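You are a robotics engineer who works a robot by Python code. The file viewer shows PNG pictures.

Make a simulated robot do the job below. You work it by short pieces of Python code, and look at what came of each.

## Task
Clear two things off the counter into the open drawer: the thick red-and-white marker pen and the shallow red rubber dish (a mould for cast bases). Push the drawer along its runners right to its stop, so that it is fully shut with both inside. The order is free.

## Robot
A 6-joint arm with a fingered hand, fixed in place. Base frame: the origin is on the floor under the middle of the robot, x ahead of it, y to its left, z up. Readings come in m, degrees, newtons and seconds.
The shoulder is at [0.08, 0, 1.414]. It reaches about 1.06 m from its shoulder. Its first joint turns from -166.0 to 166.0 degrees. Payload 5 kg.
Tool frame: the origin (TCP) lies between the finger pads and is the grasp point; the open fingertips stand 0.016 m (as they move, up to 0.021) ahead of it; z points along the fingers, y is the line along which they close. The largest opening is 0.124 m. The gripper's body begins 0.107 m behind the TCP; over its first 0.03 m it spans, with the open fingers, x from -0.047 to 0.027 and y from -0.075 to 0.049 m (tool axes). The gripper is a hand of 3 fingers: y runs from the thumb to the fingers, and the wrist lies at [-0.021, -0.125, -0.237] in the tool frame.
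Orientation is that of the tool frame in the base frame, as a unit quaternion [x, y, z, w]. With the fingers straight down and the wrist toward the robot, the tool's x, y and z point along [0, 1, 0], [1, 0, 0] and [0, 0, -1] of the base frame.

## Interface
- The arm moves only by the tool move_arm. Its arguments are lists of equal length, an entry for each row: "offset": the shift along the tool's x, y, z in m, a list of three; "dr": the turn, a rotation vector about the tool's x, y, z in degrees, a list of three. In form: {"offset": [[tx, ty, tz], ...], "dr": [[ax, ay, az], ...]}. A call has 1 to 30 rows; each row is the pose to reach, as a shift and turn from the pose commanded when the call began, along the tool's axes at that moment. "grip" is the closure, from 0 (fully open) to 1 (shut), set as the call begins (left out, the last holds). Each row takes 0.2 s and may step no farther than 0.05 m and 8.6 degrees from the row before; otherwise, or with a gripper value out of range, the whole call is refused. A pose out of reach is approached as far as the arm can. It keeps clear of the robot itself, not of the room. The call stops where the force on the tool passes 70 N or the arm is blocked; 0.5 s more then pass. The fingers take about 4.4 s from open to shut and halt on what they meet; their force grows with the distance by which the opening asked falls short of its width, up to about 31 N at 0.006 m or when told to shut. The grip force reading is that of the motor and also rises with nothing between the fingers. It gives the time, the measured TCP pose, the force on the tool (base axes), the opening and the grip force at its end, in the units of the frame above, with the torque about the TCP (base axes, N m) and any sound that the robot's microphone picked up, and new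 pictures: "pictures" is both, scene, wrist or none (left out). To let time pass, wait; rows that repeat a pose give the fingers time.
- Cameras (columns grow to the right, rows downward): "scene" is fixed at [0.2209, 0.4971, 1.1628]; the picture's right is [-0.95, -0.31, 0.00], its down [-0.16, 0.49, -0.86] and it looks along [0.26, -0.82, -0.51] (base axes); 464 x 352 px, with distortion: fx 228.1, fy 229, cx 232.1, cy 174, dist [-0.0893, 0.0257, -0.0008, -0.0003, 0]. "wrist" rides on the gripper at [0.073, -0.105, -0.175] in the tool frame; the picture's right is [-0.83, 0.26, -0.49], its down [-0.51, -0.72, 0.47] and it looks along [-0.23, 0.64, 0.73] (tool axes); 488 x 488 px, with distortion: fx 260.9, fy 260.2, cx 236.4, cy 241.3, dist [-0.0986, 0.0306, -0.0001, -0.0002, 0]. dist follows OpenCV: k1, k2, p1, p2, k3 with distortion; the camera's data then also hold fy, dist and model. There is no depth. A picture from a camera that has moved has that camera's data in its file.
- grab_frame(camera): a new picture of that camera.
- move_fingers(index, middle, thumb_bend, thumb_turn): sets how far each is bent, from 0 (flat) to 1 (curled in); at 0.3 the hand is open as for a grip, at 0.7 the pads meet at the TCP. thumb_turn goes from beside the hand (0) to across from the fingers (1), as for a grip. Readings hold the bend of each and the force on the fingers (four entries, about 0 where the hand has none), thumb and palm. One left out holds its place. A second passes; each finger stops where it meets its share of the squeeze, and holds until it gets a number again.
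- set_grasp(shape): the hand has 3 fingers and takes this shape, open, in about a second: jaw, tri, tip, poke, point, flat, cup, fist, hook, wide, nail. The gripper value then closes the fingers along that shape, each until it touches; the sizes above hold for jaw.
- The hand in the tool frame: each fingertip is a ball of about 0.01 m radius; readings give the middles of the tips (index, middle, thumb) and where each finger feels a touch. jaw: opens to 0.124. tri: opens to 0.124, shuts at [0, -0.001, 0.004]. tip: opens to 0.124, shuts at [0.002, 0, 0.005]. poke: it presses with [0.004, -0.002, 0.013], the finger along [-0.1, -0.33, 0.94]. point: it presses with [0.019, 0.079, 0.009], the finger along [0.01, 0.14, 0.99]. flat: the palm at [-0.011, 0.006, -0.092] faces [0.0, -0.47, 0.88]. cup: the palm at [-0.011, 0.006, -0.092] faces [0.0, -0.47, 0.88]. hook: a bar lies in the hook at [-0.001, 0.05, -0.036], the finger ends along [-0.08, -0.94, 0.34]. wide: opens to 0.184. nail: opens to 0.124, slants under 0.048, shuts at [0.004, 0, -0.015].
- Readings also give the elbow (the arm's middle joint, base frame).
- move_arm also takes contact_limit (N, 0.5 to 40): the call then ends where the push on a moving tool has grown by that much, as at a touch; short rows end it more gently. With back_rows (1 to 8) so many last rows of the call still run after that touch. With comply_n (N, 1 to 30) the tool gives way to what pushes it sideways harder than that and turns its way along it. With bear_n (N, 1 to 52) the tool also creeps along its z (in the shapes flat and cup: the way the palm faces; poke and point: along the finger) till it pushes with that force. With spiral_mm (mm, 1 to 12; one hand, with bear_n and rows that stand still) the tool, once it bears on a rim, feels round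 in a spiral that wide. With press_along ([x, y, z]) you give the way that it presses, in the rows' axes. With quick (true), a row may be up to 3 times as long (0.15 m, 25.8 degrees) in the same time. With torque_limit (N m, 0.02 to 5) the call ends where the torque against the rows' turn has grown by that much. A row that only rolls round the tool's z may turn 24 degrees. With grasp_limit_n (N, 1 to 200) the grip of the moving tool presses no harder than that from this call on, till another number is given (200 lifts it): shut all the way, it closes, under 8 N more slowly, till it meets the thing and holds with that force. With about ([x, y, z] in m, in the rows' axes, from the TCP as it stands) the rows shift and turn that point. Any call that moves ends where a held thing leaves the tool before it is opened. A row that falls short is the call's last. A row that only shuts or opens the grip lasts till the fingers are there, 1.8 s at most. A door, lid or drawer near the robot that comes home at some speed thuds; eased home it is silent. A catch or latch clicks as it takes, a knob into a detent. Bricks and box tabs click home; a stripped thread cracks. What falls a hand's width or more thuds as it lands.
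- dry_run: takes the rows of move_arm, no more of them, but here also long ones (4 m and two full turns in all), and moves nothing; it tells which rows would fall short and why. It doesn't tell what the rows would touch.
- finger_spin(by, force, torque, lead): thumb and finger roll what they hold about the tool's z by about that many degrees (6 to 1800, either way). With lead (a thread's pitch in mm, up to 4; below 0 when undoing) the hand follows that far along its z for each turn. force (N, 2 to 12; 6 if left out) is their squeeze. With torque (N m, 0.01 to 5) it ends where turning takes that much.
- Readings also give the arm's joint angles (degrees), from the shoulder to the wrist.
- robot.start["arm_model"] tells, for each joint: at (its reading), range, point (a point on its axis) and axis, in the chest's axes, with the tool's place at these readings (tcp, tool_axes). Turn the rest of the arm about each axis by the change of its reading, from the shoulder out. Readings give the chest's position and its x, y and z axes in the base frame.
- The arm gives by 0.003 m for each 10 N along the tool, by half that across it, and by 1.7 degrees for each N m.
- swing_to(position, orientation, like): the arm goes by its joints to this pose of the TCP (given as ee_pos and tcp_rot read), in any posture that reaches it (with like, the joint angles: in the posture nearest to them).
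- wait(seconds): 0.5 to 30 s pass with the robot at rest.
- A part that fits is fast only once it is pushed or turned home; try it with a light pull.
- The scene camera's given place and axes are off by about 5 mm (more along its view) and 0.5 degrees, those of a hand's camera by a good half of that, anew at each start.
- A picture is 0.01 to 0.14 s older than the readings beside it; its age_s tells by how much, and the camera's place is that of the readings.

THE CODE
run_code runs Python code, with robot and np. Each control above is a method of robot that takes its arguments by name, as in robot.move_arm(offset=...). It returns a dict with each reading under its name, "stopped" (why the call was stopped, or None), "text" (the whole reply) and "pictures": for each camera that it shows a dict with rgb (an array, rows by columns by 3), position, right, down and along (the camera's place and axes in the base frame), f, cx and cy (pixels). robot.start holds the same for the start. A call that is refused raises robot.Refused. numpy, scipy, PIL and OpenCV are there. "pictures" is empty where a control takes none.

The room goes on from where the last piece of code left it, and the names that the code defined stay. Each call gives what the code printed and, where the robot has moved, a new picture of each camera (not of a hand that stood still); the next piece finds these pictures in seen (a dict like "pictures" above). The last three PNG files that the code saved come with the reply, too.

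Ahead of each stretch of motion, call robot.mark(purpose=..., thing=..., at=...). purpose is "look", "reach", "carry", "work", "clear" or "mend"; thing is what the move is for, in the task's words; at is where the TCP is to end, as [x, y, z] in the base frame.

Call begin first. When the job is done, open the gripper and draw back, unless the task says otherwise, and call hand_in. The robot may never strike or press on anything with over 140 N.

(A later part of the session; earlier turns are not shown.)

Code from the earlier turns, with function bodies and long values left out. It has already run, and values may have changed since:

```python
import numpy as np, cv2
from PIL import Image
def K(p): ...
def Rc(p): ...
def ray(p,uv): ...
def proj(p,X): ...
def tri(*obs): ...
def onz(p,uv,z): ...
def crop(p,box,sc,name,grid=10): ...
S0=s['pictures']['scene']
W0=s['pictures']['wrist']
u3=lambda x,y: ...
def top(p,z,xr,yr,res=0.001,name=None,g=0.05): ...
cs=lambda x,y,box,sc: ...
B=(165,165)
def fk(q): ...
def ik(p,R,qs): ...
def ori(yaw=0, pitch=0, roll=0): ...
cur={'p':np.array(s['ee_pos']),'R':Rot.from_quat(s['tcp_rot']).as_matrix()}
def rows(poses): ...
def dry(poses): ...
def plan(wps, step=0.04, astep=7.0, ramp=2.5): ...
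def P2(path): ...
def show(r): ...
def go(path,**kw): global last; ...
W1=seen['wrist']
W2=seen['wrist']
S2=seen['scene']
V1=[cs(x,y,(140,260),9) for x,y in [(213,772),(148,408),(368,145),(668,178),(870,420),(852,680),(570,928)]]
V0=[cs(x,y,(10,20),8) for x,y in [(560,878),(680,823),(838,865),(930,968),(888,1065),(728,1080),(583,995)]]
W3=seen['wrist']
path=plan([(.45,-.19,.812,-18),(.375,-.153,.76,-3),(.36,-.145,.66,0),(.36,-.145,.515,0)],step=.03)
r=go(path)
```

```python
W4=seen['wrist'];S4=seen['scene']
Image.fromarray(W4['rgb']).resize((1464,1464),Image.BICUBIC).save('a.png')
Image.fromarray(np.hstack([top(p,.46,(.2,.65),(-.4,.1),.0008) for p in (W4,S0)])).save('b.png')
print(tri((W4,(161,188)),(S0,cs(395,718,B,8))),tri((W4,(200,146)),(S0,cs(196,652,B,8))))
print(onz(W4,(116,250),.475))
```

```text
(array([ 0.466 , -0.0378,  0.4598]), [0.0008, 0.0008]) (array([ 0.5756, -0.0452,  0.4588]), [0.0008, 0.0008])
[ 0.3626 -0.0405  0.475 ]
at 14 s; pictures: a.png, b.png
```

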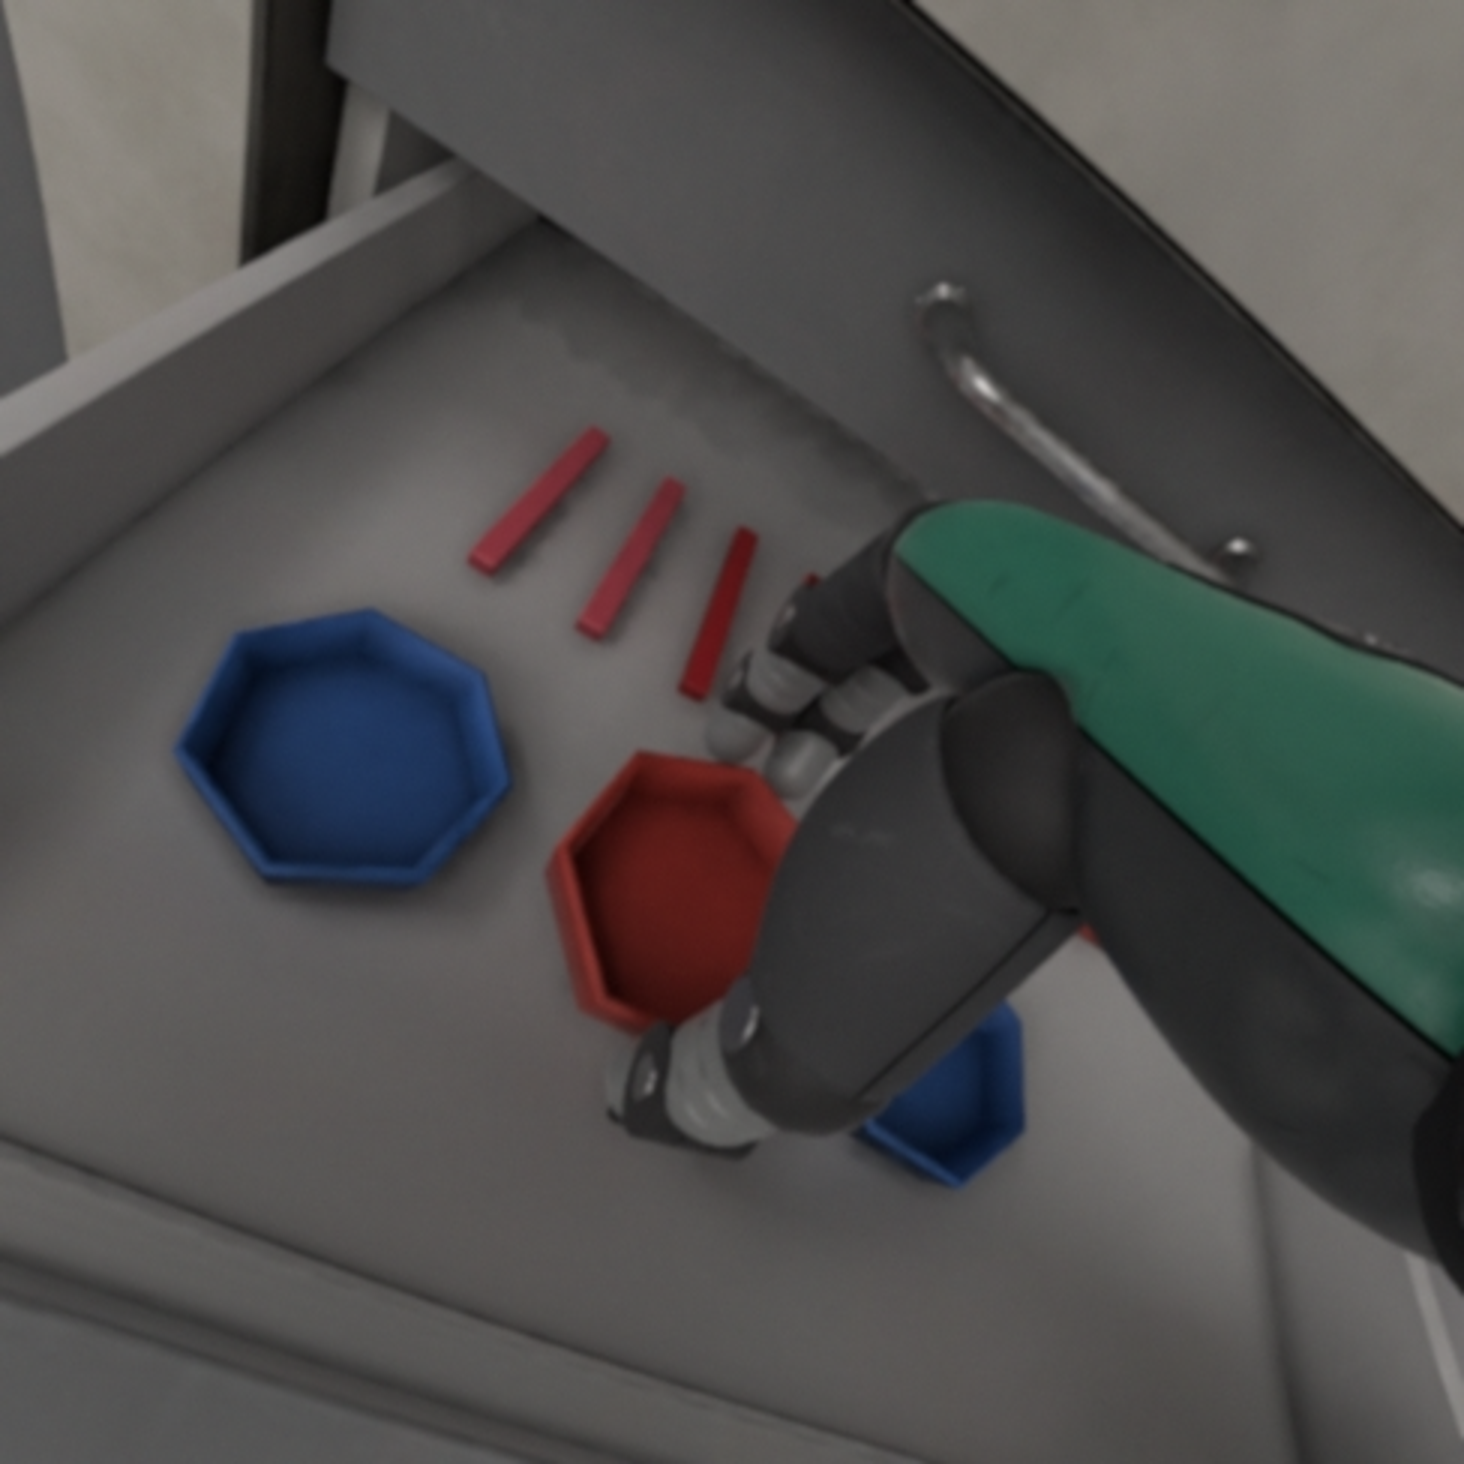

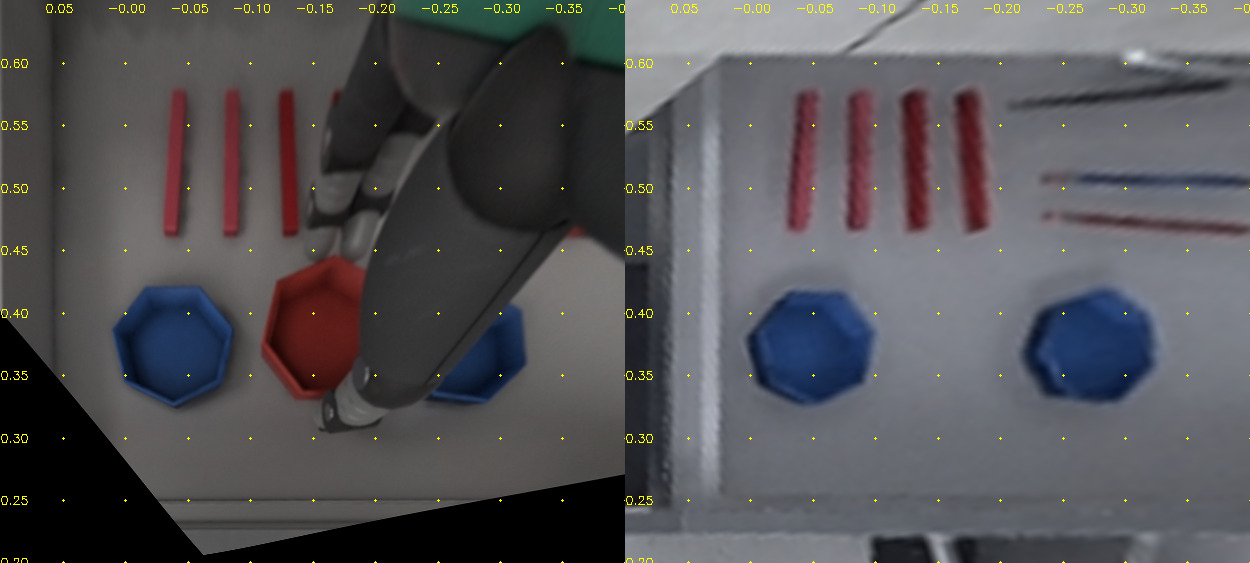

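```python
robot.mark(purpose='carry',thing='shallow red rubber dish',at=[.36,-.145,.476])
zs=[.510,.505,.500,.495,.490,.486,.483,.481,.479,.477,.475,.473,.471,.469]
r=go(np.array([[.36,-.145,z,0,0,0] for z in zs]),contact_limit=2.0)
print(r['text'])
```

```text
{'stopped': "stopped in row 11: the force on the tool changed by as much as was asked; the commanded pose now lies on the row's line, as far along as the tool got", 't': 16.4, 'ee_pos': [0.36, -0.1445, 0.4792], 'tcp_rot': [0.708, 0.706, -0.002, 0.001], 'contact_force': [-0.8, -0.4, 1.3], 'ft_torque': [0.0, -0.02, 0.0], 'grip_width': 0.0866, 'grasp_force': 9.1, 'shape': 'jaw', 'bend': [0.41, 0.42, 0.43, 0.99], 'finger forces': [4.6, 4.0, 0.1, 0.0, 7.7, 0.1], 'fingertips': [[0.0076, 0.0539, 0.0043], [-0.0153, 0.0541, 0.0053], [0.0015, -0.0527, 0.0032]], 'touch': [[0.0075, 0.0475, 0.0068], [-0.0135, 0.0459, 0.0064], [0.001, -0.0452, 0.006]], 'joint angles': [46.7, -7.8, 0.0, 55.1, 54.9, -32.0, -90.5], 'elbow': [0.0674, 0.0118, 0.9965], "joints allow a turn about the tool's z of": [20.0, -60.0], 'stopped in row 11': "the force on the tool changed by as much as was asked; the commanded pose now lies on the row's line, as far along as the tool got"}
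t: 16.4
ee_pos: [0.36, -0.1445, 0.4792]
tcp_rot: [0.708, 0.706, -0.002, 0.001]
contact_force: [-0.8, -0.4, 1.3]
ft_torque: [0.0, -0.02, 0.0]
grip_width: 0.0866
grasp_force: 9.1
shape: jaw
bend: [0.41, 0.42, 0.43, 0.99]
finger forces: [4.6, 4.0, 0.1, 0.0, 7.7, 0.1]
fingertips: [[0.0076, 0.0539, 0.0043], [-0.0153, 0.0541, 0.0053], [0.0015, -0.0527, 0.0032]]
touch: [[0.0075, 0.0475, 0.0068], [-0.0135, 0.0459, 0.0064], [0.001, -0.0452, 0.006]]
joint angles: [46.7, -7.8, 0.0, 55.1, 54.9, -32.0, -90.5]
elbow: [0.0674, 0.0118, 0.9965]
joints allow a turn about the tool's z of: [20.0, -60.0]
chest position: [-0.0001, 0.0, 1.4128]
chest axes: [[1.0, -0.0002, 0.0], [0.0002, 1.0, 0.0], [0.0, 0.0, 1.0]]
stopped in row 11: the force on the tool changed by as much as was asked; the commanded pose now lies on the row's line, as far along as the tool got
at 16 s; pictures: scene, wrist
```

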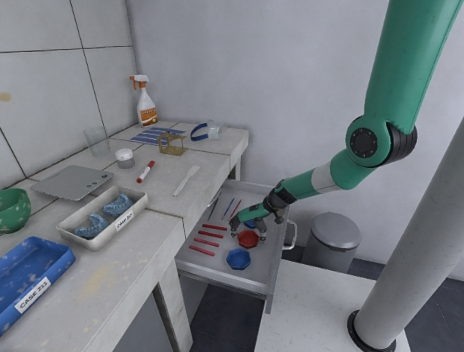

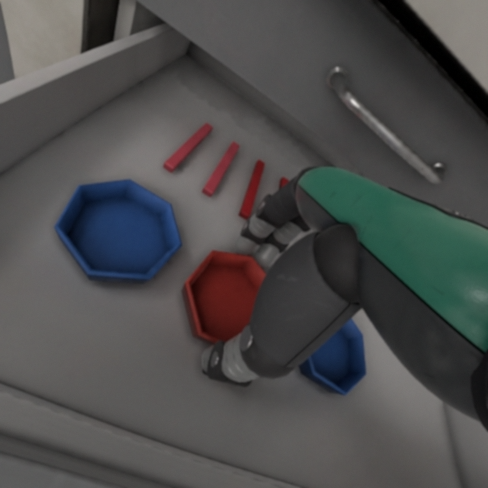

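```python
W5=seen['wrist']
robot.mark(purpose='clear',thing='shallow red rubber dish',at=[.36,-.145,.53])
here=np.r_[cur['p'],cur['e']]
path=np.vstack([[here]*5,plan([(.36,-.145,.53,0)],step=.025,ramp=2)])
r=go(path,grip=0.12,pictures='scene')
if max(r['finger forces'])<1:
    path=plan([(.375,-.145,.70,2),(.43,-.135,.81,5),(.56,-.108,.845,10),(.727,-.072,.82,15)])
    print(len(path)); d=robot.dry_run(**rows(P2(path)))['text'];print(d)
    if d.startswith('every'):
        robot.mark(purpose='reach',thing='thick red-and-white marker pen',at=[.727,-.072,.771])
        r=go(path,grip=0.64)
```

```text
{'stopped': None, 't': 19.4, 'ee_pos': [0.3606, -0.1458, 0.5302], 'tcp_rot': [0.708, 0.706, -0.002, 0.001], 'contact_force': [0.3, 0.0, 0.6], 'ft_torque': [-0.02, 0.03, 0.04], 'grip_width': 0.108, 'grasp_force': 0.0, 'shape': 'jaw', 'bend': [0.35, 0.35, 0.36, 0.98], 'finger forces': [0.1, 0.0, 0.1, 0.1, 0.1, 0.0], 'fingertips': [[0.0083, 0.0639, 0.0041], [-0.0143, 0.0643, 0.0054], [0.0003, -0.0655, 0.0028]], 'joint angles': [46.6, -13.8, 0.0, 70.8, 44.1, -38.4, -77.4], 'elbow': [0.0376, 0.0457, 1.0015], "joints allow a turn about the tool's z of": [20.0, -140.0]}
18
every row is in reach
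fingertips at the last pose, as now bent (base frame): [[0.787, -0.048, 0.816], [0.792, -0.071, 0.816], [0.664, -0.09, 0.818]]
{'stopped': None, 't': 23.4, 'ee_pos': [0.7266, -0.0719, 0.8214], 'tcp_rot': [0.61, 0.792, 0.002, -0.001], 'contact_force': [0.6, 0.3, -0.3], 'ft_torque': [0.01, 0.03, -0.01], 'grip_width': 0.0454, 'grasp_force': 0.1, 'shape': 'jaw', 'bend': [0.56, 0.55, 0.55, 1.0], 'finger forces': [0.0, 0.0, 0.0, 0.0, 0.0, 0.0], 'fingertips': [[0.0081, 0.0322, 0.0052], [-0.016, 0.0312, 0.0049], [-0.0008, -0.0341, 0.0035]], 'joint angles': [13.3, 19.6, 0.0, 80.0, 18.1, -67.1, -30.2], 'elbow': [0.2547, -0.0415, 1.0379], "joints allow a turn about the tool's z of": [140.0, -70.0]}
at 23 s; pictures: scene, wrist
```

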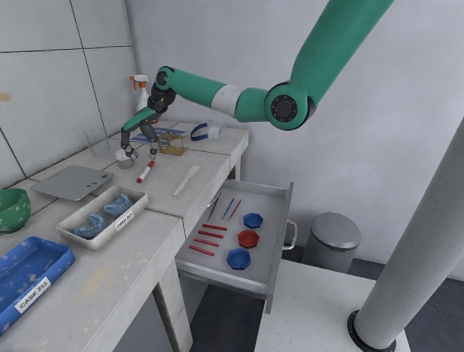

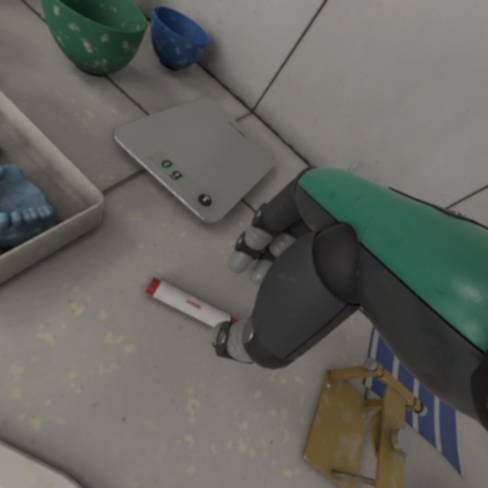

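```python
W6=seen['wrist'];S6=seen['scene']
Image.fromarray(np.vstack([top(p,.764,(.66,.80),(-.2,.06),.0003,g=.02) for p in (W6,W3,W0)])).save('a.png')
Image.fromarray(np.hstack([top(p,.755,(.55,.83),(-.33,-.05),.0005,g=.05) for p in (W6,W3)])).save('b.png')
```

```text
at 23 s; pictures: a.png, b.png
```

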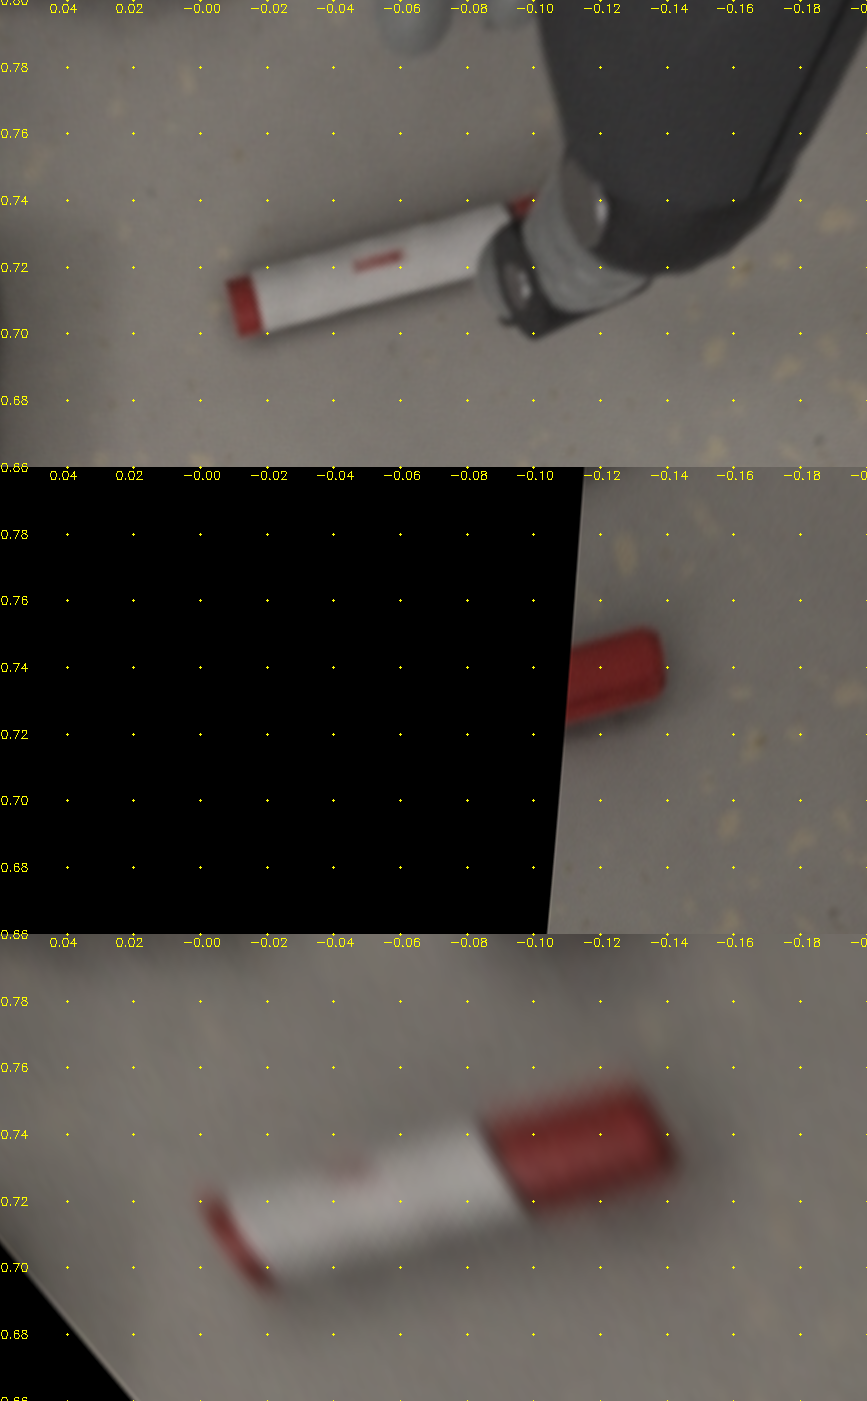

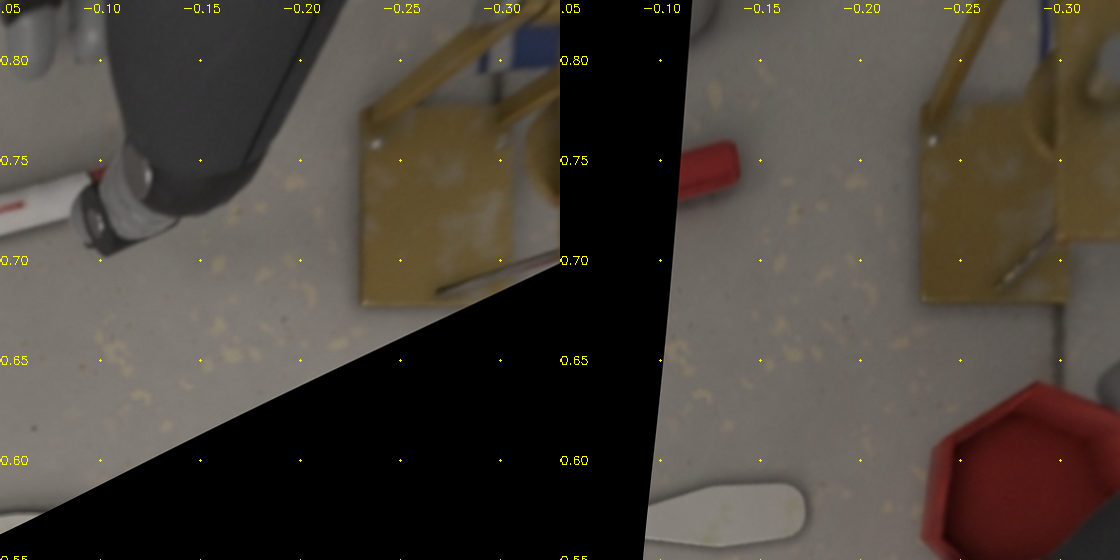

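```python
robot.mark(purpose='reach',thing='thick red-and-white marker pen',at=[.724,-.071,.7705])
zs=[.815,.810,.805,.800,.795,.790,.785,.780,.776,.773,.771,.770]
r=go(np.array([[.727-.003*min(1,(i+1)/5),-.072+.001*min(1,(i+1)/5),z,15,0,0] for i,z in enumerate(zs)]),contact_limit=2.0)
```

```text
{'stopped': None, 't': 26.0, 'ee_pos': [0.7229, -0.0719, 0.7714], 'tcp_rot': [0.61, 0.792, 0.002, 0.0], 'contact_force': [0.1, -0.3, 0.8], 'ft_torque': [-0.02, -0.04, 0.01], 'grip_width': 0.0454, 'grasp_force': 0.0, 'shape': 'jaw', 'bend': [0.56, 0.55, 0.55, 1.0], 'finger forces': [0.0, 0.0, 0.0, 0.1, 0.1, 0.0], 'fingertips': [[0.0081, 0.0322, 0.0052], [-0.016, 0.0312, 0.0049], [-0.0008, -0.0341, 0.0035]], 'joint angles': [13.3, 19.1, 0.0, 72.9, 19.4, -59.8, -33.0], 'elbow': [0.2501, -0.0404, 1.0335], "joints allow a turn about the tool's z of": [120.0, -60.0]}
at 26 s; pictures: scene, wrist
```

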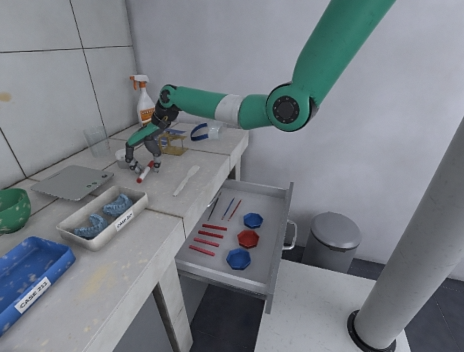

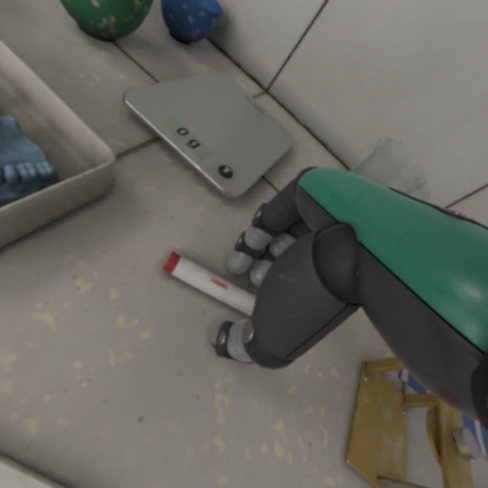

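```python
r=go(np.array([[.7245,-.071,z,15,0,0] for z in (.769,.768,.7672)]),contact_limit=2.0)
here=np.r_[cur['p'],cur['e']]
r=go(np.array([here]*6),grip=1.0,grasp_limit_n=8)
```

```text
{'stopped': None, 't': 27.1, 'ee_pos': [0.7251, -0.0724, 0.7686], 'tcp_rot': [0.61, 0.792, 0.002, 0.0], 'contact_force': [0.4, -0.6, -1.2], 'ft_torque': [-0.01, -0.02, 0.0], 'grip_width': 0.0454, 'grasp_force': 0.1, 'shape': 'jaw', 'bend': [0.56, 0.55, 0.55, 1.0], 'finger forces': [0.0, 0.0, 0.0, 0.1, 0.0, 0.0], 'fingertips': [[0.0081, 0.0322, 0.0052], [-0.016, 0.0312, 0.0049], [-0.0008, -0.0341, 0.0035]], 'joint angles': [13.2, 19.2, 0.0, 72.3, 19.4, -59.2, -33.1], 'elbow': [0.2501, -0.0404, 1.0335], "joints allow a turn about the tool's z of": [120.0, -60.0]}
{'stopped': None, 't': 29.9, 'ee_pos': [0.7251, -0.0726, 0.7688], 'tcp_rot': [0.61, 0.792, 0.002, 0.001], 'contact_force': [-0.3, -0.4, 0.2], 'mean force': [0.13, 0.03, 0.17], 'ft_torque': [-0.02, -0.02, 0.03], 'grip_width': 0.011, 'grasp_force': 8.0, 'shape': 'jaw', 'bend': [0.68, 0.68, 0.65, 1.0], 'finger forces': [4.1, 2.5, 0.0, 0.1, 6.3, 0.0], 'fingertips': [[0.0079, 0.0119, 0.0047], [-0.0161, 0.0127, 0.0051], [0.0008, -0.0194, 0.0037]], 'touch': [[0.0078, 0.0048, 0.0067], [-0.0157, 0.0048, 0.0069], [0.0004, -0.0113, 0.0057]], 'joint angles': [13.3, 19.2, 0.0, 72.3, 19.4, -59.2, -33.1], 'elbow': [0.2501, -0.0404, 1.0335], "joints allow a turn about the tool's z of": [120.0, -60.0]}
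at 30 s; pictures: scene, wrist
```

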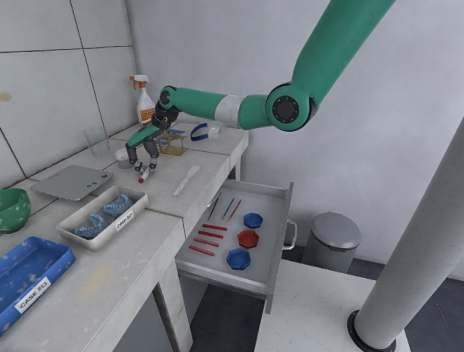

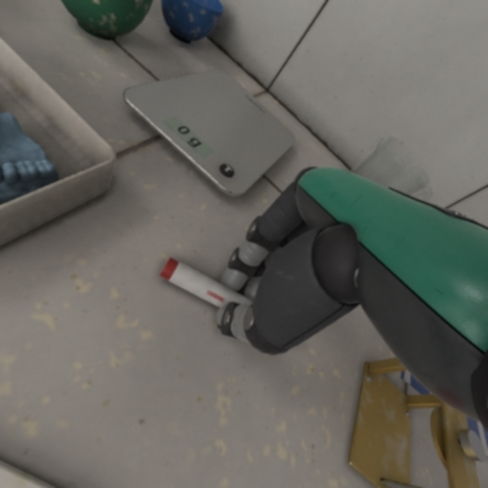

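```python
W7=seen['wrist']
robot.mark(purpose='carry',thing='thick red-and-white marker pen',at=[.34,-.36,.472])
r=go(plan([(.723,-.072,.788,15),(.705,-.084,.812,11)],step=.015),pictures='wrist')
crop(W7,(140,210,300,370),6,'a.png');crop(r['pictures']['wrist'],(140,210,300,370),6,'b.png')
path=plan([(.55,-.2,.825,-25),(.41,-.31,.81,-58),(.35,-.352,.73,-72),(.34,-.36,.62,-75),(.34,-.36,.515,-75)],step=.034)
print(len(path)); dry(P2(path)+[((.34,-.36,.465),ori(-75))]); 
q=np.array(r['joint angles'])
for w in list(path)+[np.array([.34,-.36,.47,-75,0,0])]:
    R=ori(*w[3:]);q,e=ik(w[:3],R,q);print(w[:4].round(3),q.round(0),'cam',(w[:3]+R@[.073,-.105,-.175]).round(3),'end',(w[:3]+R@[.065,0,.008]).round(3))
```

```text
{'stopped': None, 't': 31.6, 'ee_pos': [0.7045, -0.0845, 0.8137], 'tcp_rot': [0.634, 0.773, 0.001, 0.002], 'contact_force': [-0.8, -0.5, 1.0], 'ft_torque': [0.04, -0.01, -0.02], 'grip_width': 0.0105, 'grasp_force': 7.8, 'shape': 'jaw', 'bend': [0.68, 0.68, 0.65, 1.0], 'finger forces': [4.0, 2.1, 0.0, 0.1, 6.2, 0.0], 'fingertips': [[0.0079, 0.0119, 0.0047], [-0.0161, 0.0127, 0.0051], [0.0008, -0.0194, 0.0037]], 'touch': [[0.0085, 0.0046, 0.0067], [-0.0162, 0.0044, 0.0069], [0.0012, -0.0104, 0.0054]], 'joint angles': [14.4, 16.0, 0.0, 84.0, 16.5, -66.4, -27.6], 'elbow': [0.2263, -0.0371, 1.0245], "joints allow a turn about the tool's z of": [140.0, -80.0]}
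23
every row is in reach
fingertips at the last pose, as now bent (base frame): [[0.351, -0.37, 0.461], [0.328, -0.377, 0.461], [0.336, -0.342, 0.463]]
[ 0.697 -0.089  0.813  9.269] [ 15.  15.   0.  86.  15. -67. -26.] cam [ 0.582 -0.034  0.988] end [ 0.687 -0.025  0.805]
[ 0.679 -0.103  0.816  5.057] [ 16.  12.   0.  90.  13. -67. -22.] cam [ 0.568 -0.039  0.991] end [ 0.674 -0.038  0.808]
[ 0.652 -0.123  0.82  -1.151] [ 18.   9.   0.  95.  11. -68. -17.] cam [ 0.549 -0.048  0.995] end [ 0.654 -0.058  0.812]
[ 0.626 -0.143  0.822 -7.371] [ 19.   5.   0.  99.   8. -69. -13.] cam [ 0.531 -0.057  0.997] end [ 0.634 -0.078  0.814]
[  0.599  -0.163   0.824 -13.597] [ 21.   2.   0. 103.   5. -69.  -8.] cam [ 0.514 -0.067  0.999] end [ 0.614 -0.1    0.816]
[  0.572  -0.183   0.825 -19.826] [ 24.  -0.   0. 107.   2. -69.  -4.] cam [ 0.498 -0.079  1.   ] end [ 0.594 -0.122  0.817]
[  0.545  -0.203   0.825 -26.054] [ 26.  -3.   0. 109.  -0. -69.   0.] cam [ 0.483 -0.092  1.   ] end [ 0.574 -0.145  0.817]
[  0.519  -0.224   0.824 -32.256] [ 29.  -5.   0. 111.  -2. -69.   4.] cam [ 0.469 -0.106  0.999] end [ 0.554 -0.169  0.816]
[  0.493  -0.245   0.823 -38.433] [ 31.  -7.   0. 113.  -5. -69.   7.] cam [ 0.456 -0.123  0.998] end [ 0.533 -0.194  0.815]
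[  0.467  -0.266   0.82  -44.601] [ 34.  -8.   0. 114.  -7. -69.  11.] cam [ 0.443 -0.14   0.995] end [ 0.512 -0.22   0.812]
[  0.441  -0.287   0.816 -50.775] [ 37. -10.   0. 115.  -9. -69.  14.] cam [ 0.431 -0.159  0.991] end [ 0.491 -0.246  0.808]
[  0.414  -0.307   0.811 -56.97 ] [ 41. -11.   0. 115. -10. -68.  17.] cam [ 0.418 -0.179  0.986] end [ 0.469 -0.271  0.803]
[  0.39   -0.324   0.798 -62.686] [ 44. -12.   0. 113. -12. -67.  20.] cam [ 0.406 -0.198  0.973] end [ 0.447 -0.295  0.79 ]
[  0.37   -0.338   0.774 -67.224] [ 46. -12.   0. 110. -14. -64.  23.] cam [ 0.397 -0.213  0.949] end [ 0.43  -0.313  0.766]
[  0.355  -0.348   0.746 -70.755] [ 48. -12.   0. 106. -16. -60.  26.] cam [ 0.389 -0.225  0.921] end [ 0.416 -0.327  0.738]
[  0.347  -0.354   0.714 -72.765] [ 49. -12.   0. 101. -17. -55.  29.] cam [ 0.386 -0.232  0.889] end [ 0.409 -0.335  0.706]
[  0.343  -0.357   0.681 -74.001] [ 49. -11.   0.  95. -19. -51.  32.] cam [ 0.384 -0.236  0.856] end [ 0.406 -0.339  0.673]
[  0.341  -0.359   0.648 -74.772] [ 50. -10.   0.  88. -21. -46.  35.] cam [ 0.384 -0.239  0.823] end [ 0.403 -0.342  0.64 ]
[  0.34   -0.36    0.614 -75.   ] [ 50.  -8.   0.  81. -23. -41.  38.] cam [ 0.383 -0.24   0.789] end [ 0.403 -0.343  0.606]
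[  0.34   -0.36    0.581 -75.   ] [ 50.  -6.   0.  73. -26. -36.  42.] cam [ 0.383 -0.24   0.756] end [ 0.403 -0.343  0.573]
[  0.34   -0.36    0.547 -75.   ] [ 50.  -3.   0.  64. -30. -31.  47.] cam [ 0.383 -0.24   0.722] end [ 0.403 -0.343  0.539]
[  0.34   -0.36    0.524 -75.   ] [ 50.  -1.   0.  57. -35. -27.  53.] cam [ 0.383 -0.24   0.699] end [ 0.403 -0.343  0.516]
[  0.34   -0.36    0.515 -75.   ] [ 50.   1.   0.  54. -37. -25.  55.] cam [ 0.383 -0.24   0.69 ] end [ 0.403 -0.343  0.507]
[  0.34  -0.36   0.47 -75.  ] [ 50.  10.   0.  32. -65. -16.  85.] cam [ 0.383 -0.24   0.645] end [ 0.403 -0.343  0.462]
at 32 s; pictures: scene, wrist, a.png, b.png
```

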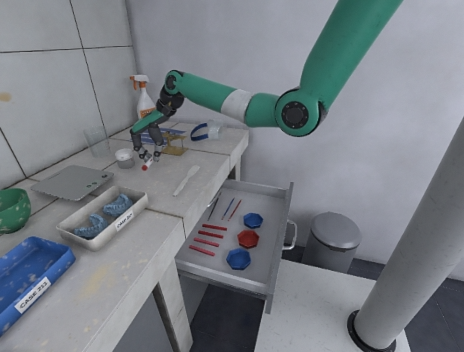

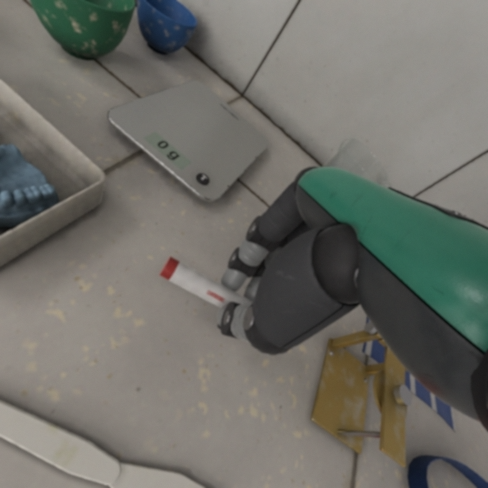

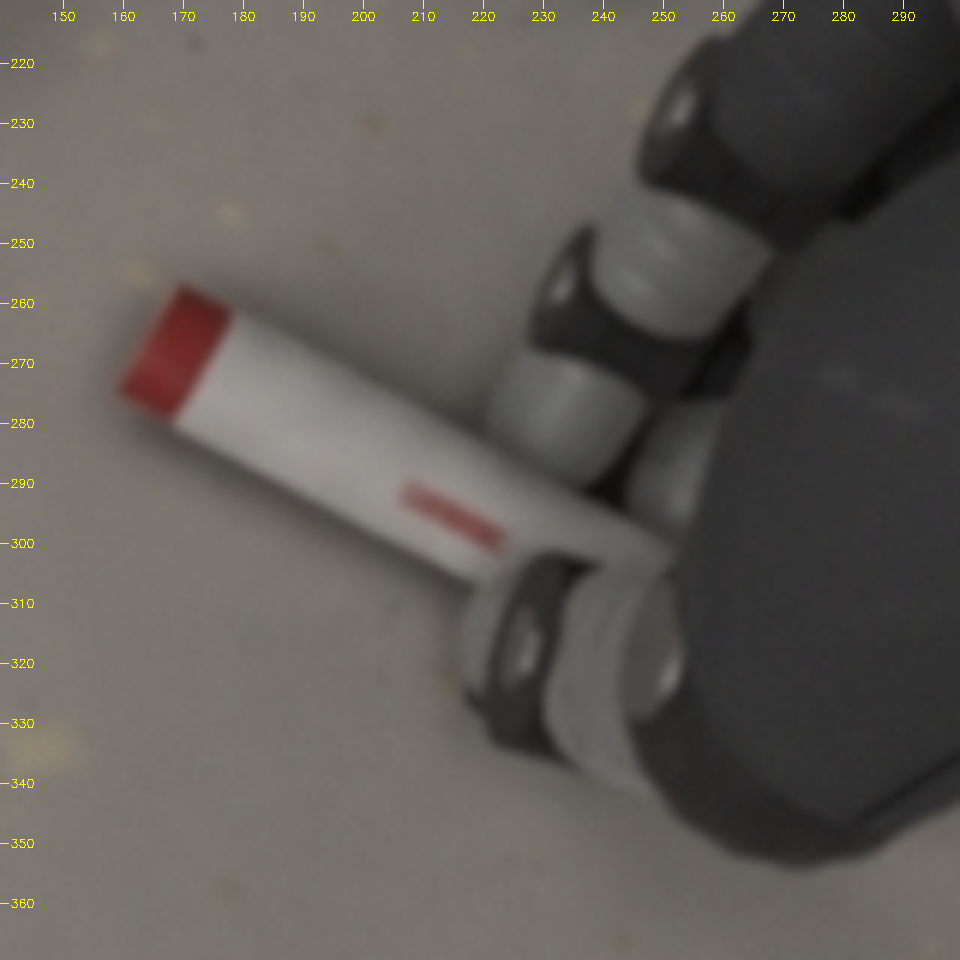

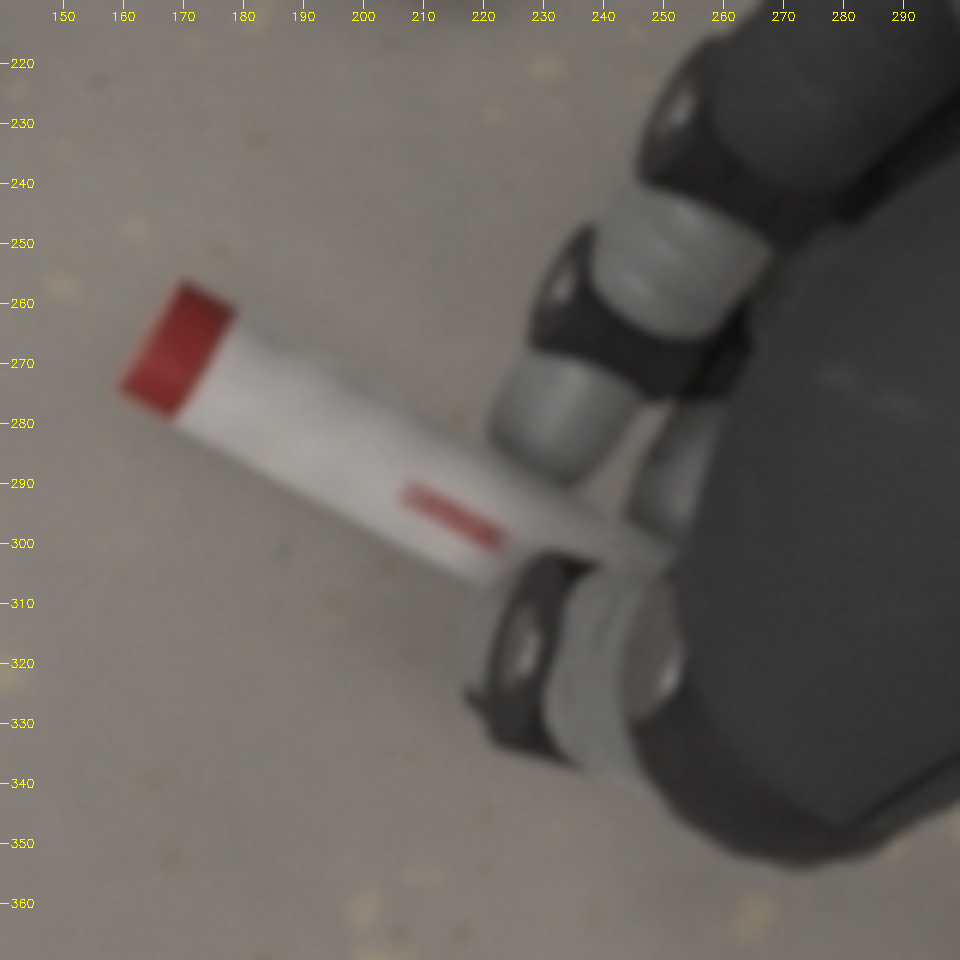

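```python
robot.mark(purpose='carry',thing='thick red-and-white marker pen',at=[.348,-.36,.472])
path=plan([(.55,-.195,.825,-25),(.41,-.31,.815,-58),(.355,-.352,.73,-74),(.348,-.36,.62,-78),(.348,-.36,.505,-78)],step=.034)
r=go(path)
```

```text
{'stopped': None, 't': 36.8, 'ee_pos': [0.3475, -0.3598, 0.5059], 'tcp_rot': [0.994, 0.105, 0.0, 0.001], 'contact_force': [0.2, 0.5, -0.6], 'ft_torque': [-0.01, 0.01, -0.02], 'grip_width': 0.0095, 'grasp_force': 7.9, 'shape': 'jaw', 'bend': [0.68, 0.68, 0.65, 1.0], 'finger forces': [4.4, 2.6, 0.0, 0.1, 7.3, 0.0], 'fingertips': [[0.0079, 0.0119, 0.0047], [-0.0161, 0.0127, 0.0051], [0.0003, -0.0197, 0.0036]], 'touch': [[0.0085, 0.0056, 0.0072], [-0.0164, 0.0046, 0.0069], [0.0012, -0.0109, 0.0063]], 'joint angles': [47.7, 3.4, 0.0, 48.4, -44.8, -25.5, 66.8], 'elbow': [0.1212, -0.0468, 1.0009], "joints allow a turn about the tool's z of": [50.0, 0.0]}
at 37 s; pictures: scene, wrist
```

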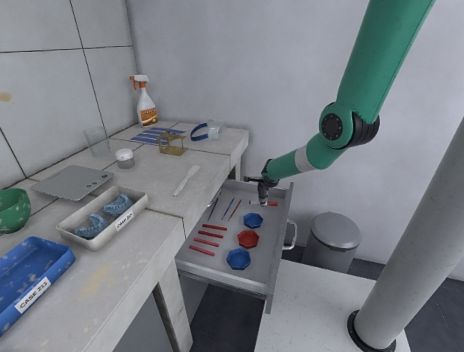

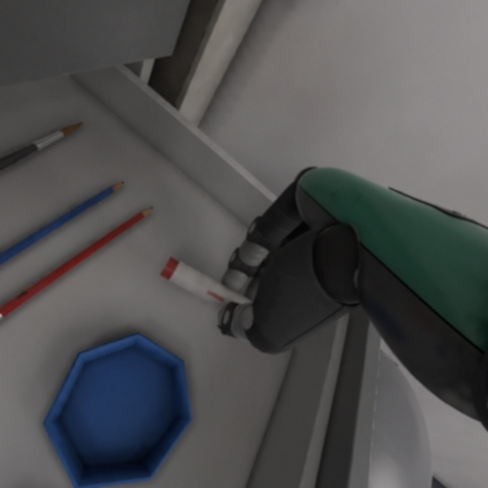

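```python
W8=seen['wrist']
zs=[.500,.495,.490,.485,.481,.478,.476,.474,.4725,.471,.4695,.468,.4665]
r=go(np.array([[.348,-.36,z,-78,0,0] for z in zs]),contact_limit=2.0)
```

```text
{'stopped': "stopped in row 11: the force on the tool changed by as much as was asked; the commanded pose now lies on the row's line, as far along as the tool got", 't': 39.6, 'ee_pos': [0.3477, -0.362, 0.4728], 'tcp_rot': [0.994, 0.105, 0.0, 0.001], 'contact_force': [-0.1, -0.7, 0.5], 'ft_torque': [-0.01, -0.03, 0.01], 'grip_width': 0.0095, 'grasp_force': 8.1, 'shape': 'jaw', 'bend': [0.69, 0.69, 0.65, 1.0], 'finger forces': [4.9, 2.7, 0.1, 0.1, 7.8, 0.0], 'fingertips': [[0.0079, 0.0119, 0.0047], [-0.0158, 0.0119, 0.0034], [0.0003, -0.0197, 0.0036]], 'touch': [[0.0079, 0.005, 0.0071], [-0.0159, 0.0045, 0.0071], [0.0009, -0.0111, 0.0063]], 'joint angles': [47.8, 10.7, 0.0, 30.6, -66.2, -19.3, 89.7], 'elbow': [0.1569, -0.0838, 1.0145], "joints allow a turn about the tool's z of": [20.0, -10.0], 'stopped in row 11': "the force on the tool changed by as much as was asked; the commanded pose now lies on the row's line, as far along as the tool got"}
at 40 s; pictures: scene, wrist
```

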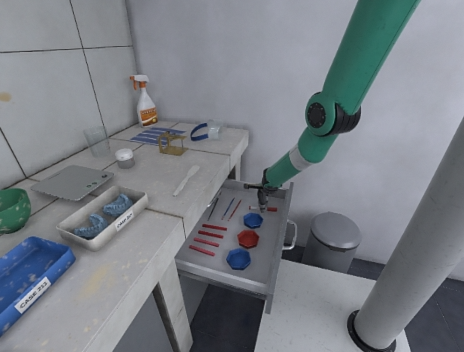

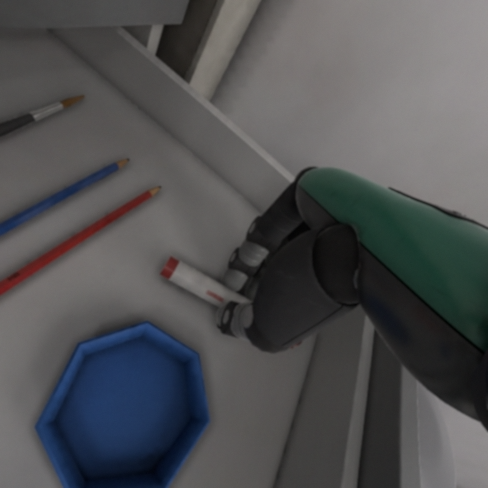

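```python
W9=seen['wrist']
def ony(p,uv,y):
    o,d=ray(p,uv); return (o+d*(y-o[1])/d[1]).round(4)
def onx(p,uv,x):
    o,d=ray(p,uv); return (o+d*(x-o[0])/d[0]).round(4)
print('near corner',ony(W4,u3(328,65),.105),onz(W4,u3(328,65),.543))
print('far corner',ony(W8,(172,54),-.521),ony(W9,(181,23),-.521),tri((W8,(172,54)),(W9,(181,23))))
print('mounts',tri((W4,(314,100)),(W5,(338,73))),tri((W4,(412,185)),(W5,(438,168))))
for x in(.56,.57,.58): print(onx(W4,(314,100),x),onx(W4,(412,185),x))
print('front bottom',ony(S0,cs(842,1192,B,8),.105))
for z in (.47,.48,.49): print(z,onz(S0,cs(945,668,B,8),z),onz(S0,cs(985,447,B,8),z),onz(S0,cs(1045,570,B,8),z))
for p,yaw in [((.2,-.2,.50),-20),((.2,-.2,.50),0),((.2,-.2,.5),-40)]:
  for pit in (0,10,20):
    q=np.array([60,-10,0,60,40,-50,-80.]);out=[]
    for x in (.14,.2,.3,.4,.48,.53,.56):
        q,e=ik(np.array([x,p[1],p[2]]),ori(yaw,pit),q);out.append((x,q.round(0)[[0,3,4,5,6]].astype(int).tolist(),round(e,3)))
    print(yaw,pit,out)
```

```text
near corner [0.5646 0.105  0.5398] [0.558  0.1012 0.543 ]
far corner [ 0.5612 -0.521   0.5437] [ 0.5602 -0.521   0.543 ] (array([ 0.5654, -0.529 ,  0.5399]), [0.0004, 0.0004])
mounts (array([ 0.5553, -0.1269,  0.6045]), [0.0001, 0.0001]) (array([ 0.5534, -0.2845,  0.6034]), [0.0005, 0.0005])
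[ 0.56   -0.1276  0.6031] [ 0.56   -0.2898  0.6014]
[ 0.57   -0.1294  0.6003] [ 0.57   -0.2969  0.5985]
[ 0.58   -0.1313  0.5974] [ 0.58   -0.3041  0.5956]
front bottom [0.2223 0.105  0.4309]
0.47 [ 0.2196 -0.1395  0.47  ] [ 0.2187 -0.3049  0.47  ] [ 0.1784 -0.2198  0.47  ]
0.48 [ 0.2196 -0.1303  0.48  ] [ 0.2188 -0.2933  0.48  ] [ 0.179  -0.2094  0.48  ]
0.49 [ 0.2197 -0.1211  0.49  ] [ 0.2188 -0.2818  0.49  ] [ 0.1796 -0.1991  0.49  ]
-20 0 [(0.14, [110, 66, 44, -59, -116], np.float64(0.0)), (0.2, [91, 67, 49, -49, -105], np.float64(0.0)), (0.3, [62, 65, 50, -32, -81], np.float64(0.0)), (0.4, [42, 57, 39, -21, -55], np.float64(0.0)), (0.48, [33, 47, 29, -16, -38], np.float64(0.0)), (0.53, [29, 35, 26, -12, -32], np.float64(0.0)), (0.56, [27, 22, 36, -7, -41], np.float64(0.0))]
-20 10 [(0.14, [122, 57, 50, -68, -131], np.float64(0.0)), (0.2, [104, 59, 59, -58, -124], np.float64(0.0)), (0.3, [70, 59, 75, -36, -111], np.float64(0.0)), (0.4, [46, 53, 84, -19, -102], np.float64(0.0)), (0.48, [34, 43, 95, -11, -105], np.float64(0.0)), (0.53, [30, 31, 123, -8, -130], np.float64(0.0)), (0.56, [27, 12, 158, -14, -164], np.float64(0.0))]
-20 20 [(0.14, [131, 42, 54, -76, -144], np.float64(0.0)), (0.2, [116, 46, 64, -68, -139], np.float64(0.0)), (0.3, [80, 48, 90, -47, -134], np.float64(0.0)), (0.4, [50, 42, 120, -29, -141], np.float64(0.0)), (0.48, [36, 31, 145, -24, -156], np.float64(0.0)), (0.53, [31, 12, 162, -29, -170], np.float64(0.003)), (0.56, [28, 13, 164, -25, -170], np.float64(0.012))]
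0 0 [(0.14, [106, 62, 38, -69, -126], np.float64(0.0)), (0.2, [91, 63, 44, -61, -116], np.float64(0.0)), (0.3, [67, 60, 49, -47, -100], np.float64(0.0)), (0.4, [49, 53, 50, -36, -86], np.float64(0.0)), (0.48, [39, 40, 52, -29, -81], np.float64(0.0)), (0.53, [34, 25, 61, -23, -88], np.float64(0.0)), (0.56, [31, 12, 76, -18, -101], np.float64(0.007))]
0 10 [(0.14, [115, 51, 43, -76, -138], np.float64(0.0)), (0.2, [101, 53, 51, -68, -131], np.float64(0.0)), (0.3, [76, 53, 63, -53, -119], np.float64(0.0)), (0.4, [55, 46, 72, -39, -111], np.float64(0.0)), (0.48, [43, 34, 82, -30, -113], np.float64(0.0)), (0.53, [38, 12, 104, -27, -133], np.float64(0.001)), (0.56, [34, 12, 105, -24, -131], np.float64(0.011))]
0 20 [(0.14, [122, 29, 46, -79, -150], np.float64(0.0)), (0.2, [110, 36, 55, -74, -144], np.float64(0.0)), (0.3, [84, 39, 72, -61, -136], np.float64(0.0)), (0.4, [61, 32, 91, -47, -136], np.float64(0.0)), (0.48, [47, 12, 111, -41, -148], np.float64(0.003)), (0.53, [40, 12, 117, -35, -147], np.float64(0.015)), (0.56, [36, 12, 120, -31, -147], np.float64(0.023))]
-40 0 [(0.14, [110, 69, 51, -47, -105], np.float64(0.0)), (0.2, [85, 69, 54, -32, -88], np.float64(0.0)), (0.3, [51, 67, 26, -15, -34], np.float64(0.0)), (0.4, [33, 59, -16, -16, 21], np.float64(0.0)), (0.48, [25, 48, -32, -17, 42], np.float64(0.0)), (0.53, [22, 36, -42, -16, 56], np.float64(0.0)), (0.56, [20, 24, -57, -14, 73], np.float64(0.0))]
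-40 10 [(0.14, [126, 61, 59, -58, -126], np.float64(0.0)), (0.2, [100, 63, 73, -41, -118], np.float64(0.0)), (0.3, [54, 61, 103, -10, -113], np.float64(0.0)), (0.4, [32, 55, 83, 6, -77], np.float64(0.0)), (0.48, [23, 44, 88, 12, -76], np.float64(0.0)), (0.53, [20, 32, 79, 15, -64], np.float64(0.0)), (0.56, [18, 12, 55, 20, -38], np.float64(0.0))]
-40 20 [(0.14, [140, 49, 62, -70, -141], np.float64(0.0)), (0.2, [117, 52, 79, -57, -138], np.float64(0.0)), (0.3, [58, 52, 141, -25, -154], np.float64(0.0)), (0.4, [40, 47, 164, -18, -164], np.float64(0.019)), (0.48, [33, 40, 164, -14, -160], np.float64(0.036)), (0.53, [30, 33, 164, -12, -158], np.float64(0.046)), (0.56, [29, 29, 164, -12, -157], np.float64(0.051))]
at 40 s; pictures: none, as the robot has not moved
```

```python
robot.mark(purpose='clear',thing='thick red-and-white marker pen',at=[.348,-.361,.53])
cur['p']=np.array([.348,-.36,.4725])
here=np.r_[cur['p'],cur['e']]
path=np.vstack([[here]*5,plan([(.348,-.36,.53,-78)],step=.02,ramp=2)])
r=go(path,grip=0.72)
path=plan([(.32,-.335,.59,-66),(.19,-.25,.605,-28),(.085,-.21,.585,-5),(.06,-.204,.53,0),(.06,-.204,.467,0)],step=.035)
print(len(path)); dry(P2(path)+[((x,-.204,.467),ori(0)) for x in (.15,.25,.35,.45)])
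q=np.array(r['joint angles'])
for w in path:
    R=ori(*w[3:]);q,e=ik(w[:3],R,q);print(w[:4].round(3),q.round(0),'cam',(w[:3]+R@[.073,-.105,-.175]).round(3),'finger',(w[:3]+R@[0,.09,.015]).round(3),'elbow',fk(q)[2][3].round(3))
```

```text
{'stopped': None, 't': 43.0, 'ee_pos': [0.3474, -0.361, 0.5307], 'tcp_rot': [0.994, 0.105, 0.0, 0.0], 'contact_force': [-0.4, -0.1, -0.1], 'ft_torque': [-0.01, 0.02, -0.03], 'grip_width': 0.0329, 'grasp_force': 0.1, 'shape': 'jaw', 'bend': [0.59, 0.59, 0.59, 1.0], 'finger forces': [0.0, 0.1, 0.0, 0.1, 0.0, 0.0], 'fingertips': [[0.0094, 0.0268, 0.0047], [-0.0161, 0.0265, 0.0044], [-0.0003, -0.0295, 0.004]], 'joint angles': [47.8, -0.2, 0.0, 58.0, -37.2, -29.9, 58.2], 'elbow': [0.1051, -0.0306, 1.0001], "joints allow a turn about the tool's z of": [60.0, -10.0]}
17
every row is in reach
fingertips at the last pose, as now bent (base frame): [[0.477, -0.196, 0.463], [0.477, -0.221, 0.463], [0.421, -0.205, 0.464]]
[  0.345  -0.357   0.539 -76.687] [ 48.  -2.   0.  61. -34. -31.  54.] cam [ 0.392 -0.238  0.714] finger [ 0.366 -0.445  0.524] elbow [ 0.097 -0.02   0.997]
[  0.338  -0.351   0.56  -73.502] [ 50.  -5.   0.  69. -27. -32.  43.] cam [ 0.379 -0.229  0.735] finger [ 0.364 -0.437  0.545] elbow [0.08  0.    0.996]
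[  0.324  -0.338   0.587 -67.64 ] [ 53. -10.   0.  79. -17. -33.  26.] cam [ 0.352 -0.214  0.762] finger [ 0.359 -0.422  0.572] elbow [0.058 0.029 0.998]
[  0.305  -0.324   0.594 -60.828] [ 57. -14.   0.  83.  -4. -32.   7.] cam [ 0.318 -0.196  0.769] finger [ 0.349 -0.402  0.579] elbow [0.047 0.051 1.001]
[  0.284  -0.308   0.598 -54.015] [ 63. -17.   0.  86.  10. -33. -15.] cam [ 0.282 -0.18   0.773] finger [ 0.337 -0.381  0.583] elbow [0.042 0.073 1.004]
[  0.262  -0.292   0.602 -47.202] [ 69. -19.   0.  88.  23. -36. -37.] cam [ 0.244 -0.165  0.777] finger [ 0.323 -0.358  0.587] elbow [0.045 0.093 1.008]
[  0.237  -0.276   0.604 -40.39 ] [ 77. -21.   0.  90.  32. -42. -56.] cam [ 0.205 -0.153  0.779] finger [ 0.306 -0.335  0.589] elbow [0.055 0.109 1.011]
[  0.212  -0.261   0.605 -33.577] [ 86. -22.   0.  90.  38. -51. -72.] cam [ 0.165 -0.142  0.78 ] finger [ 0.287 -0.311  0.59 ] elbow [0.071 0.117 1.013]
[  0.185  -0.248   0.605 -26.765] [ 94. -22.   0.  91.  40. -60. -86.] cam [ 0.124 -0.135  0.78 ] finger [ 0.265 -0.288  0.59 ] elbow [0.089 0.117 1.013]
[  0.156  -0.235   0.603 -19.952] [103. -21.   0.  89.  40. -69. -98.] cam [ 0.082 -0.13   0.778] finger [ 0.24  -0.266  0.588] elbow [0.105 0.108 1.011]
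[  0.124  -0.223   0.598 -13.179] [ 111.  -19.    0.   87.   38.  -77. -109.] cam [ 0.039 -0.128  0.773] finger [ 0.212 -0.243  0.583] elbow [0.115 0.091 1.008]
[ 0.093 -0.212  0.589 -6.687] [ 117.  -16.    0.   84.   35.  -84. -120.] cam [-0.003 -0.128  0.764] finger [ 0.183 -0.223  0.574] elbow [0.116 0.07  1.004]
[ 0.07  -0.206  0.566 -2.008] [ 121.  -13.    0.   77.   32.  -85. -128.] cam [-0.032 -0.13   0.741] finger [ 0.16  -0.209  0.551] elbow [0.107 0.045 1.   ]
[ 0.06  -0.204  0.534 -0.032] [ 123.   -9.    0.   68.   31.  -82. -133.] cam [-0.045 -0.131  0.709] finger [ 0.15  -0.204  0.519] elbow [0.094 0.022 0.997]
[ 0.06  -0.204  0.5    0.   ] [ 123.   -5.    0.   57.   31.  -76. -137.] cam [-0.045 -0.131  0.675] finger [ 0.15  -0.204  0.485] elbow [ 0.078 -0.003  0.996]
[ 0.06  -0.204  0.477  0.   ] [ 123.   -1.    0.   48.   32.  -72. -140.] cam [-0.045 -0.131  0.652] finger [ 0.15  -0.204  0.462] elbow [ 0.064 -0.025  0.997]
[ 0.06  -0.204  0.467  0.   ] [ 123.    0.    0.   43.   33.  -69. -142.] cam [-0.045 -0.131  0.642] finger [ 0.15  -0.204  0.452] elbow [ 0.057 -0.036  0.998]
at 43 s; pictures: scene, wrist
```

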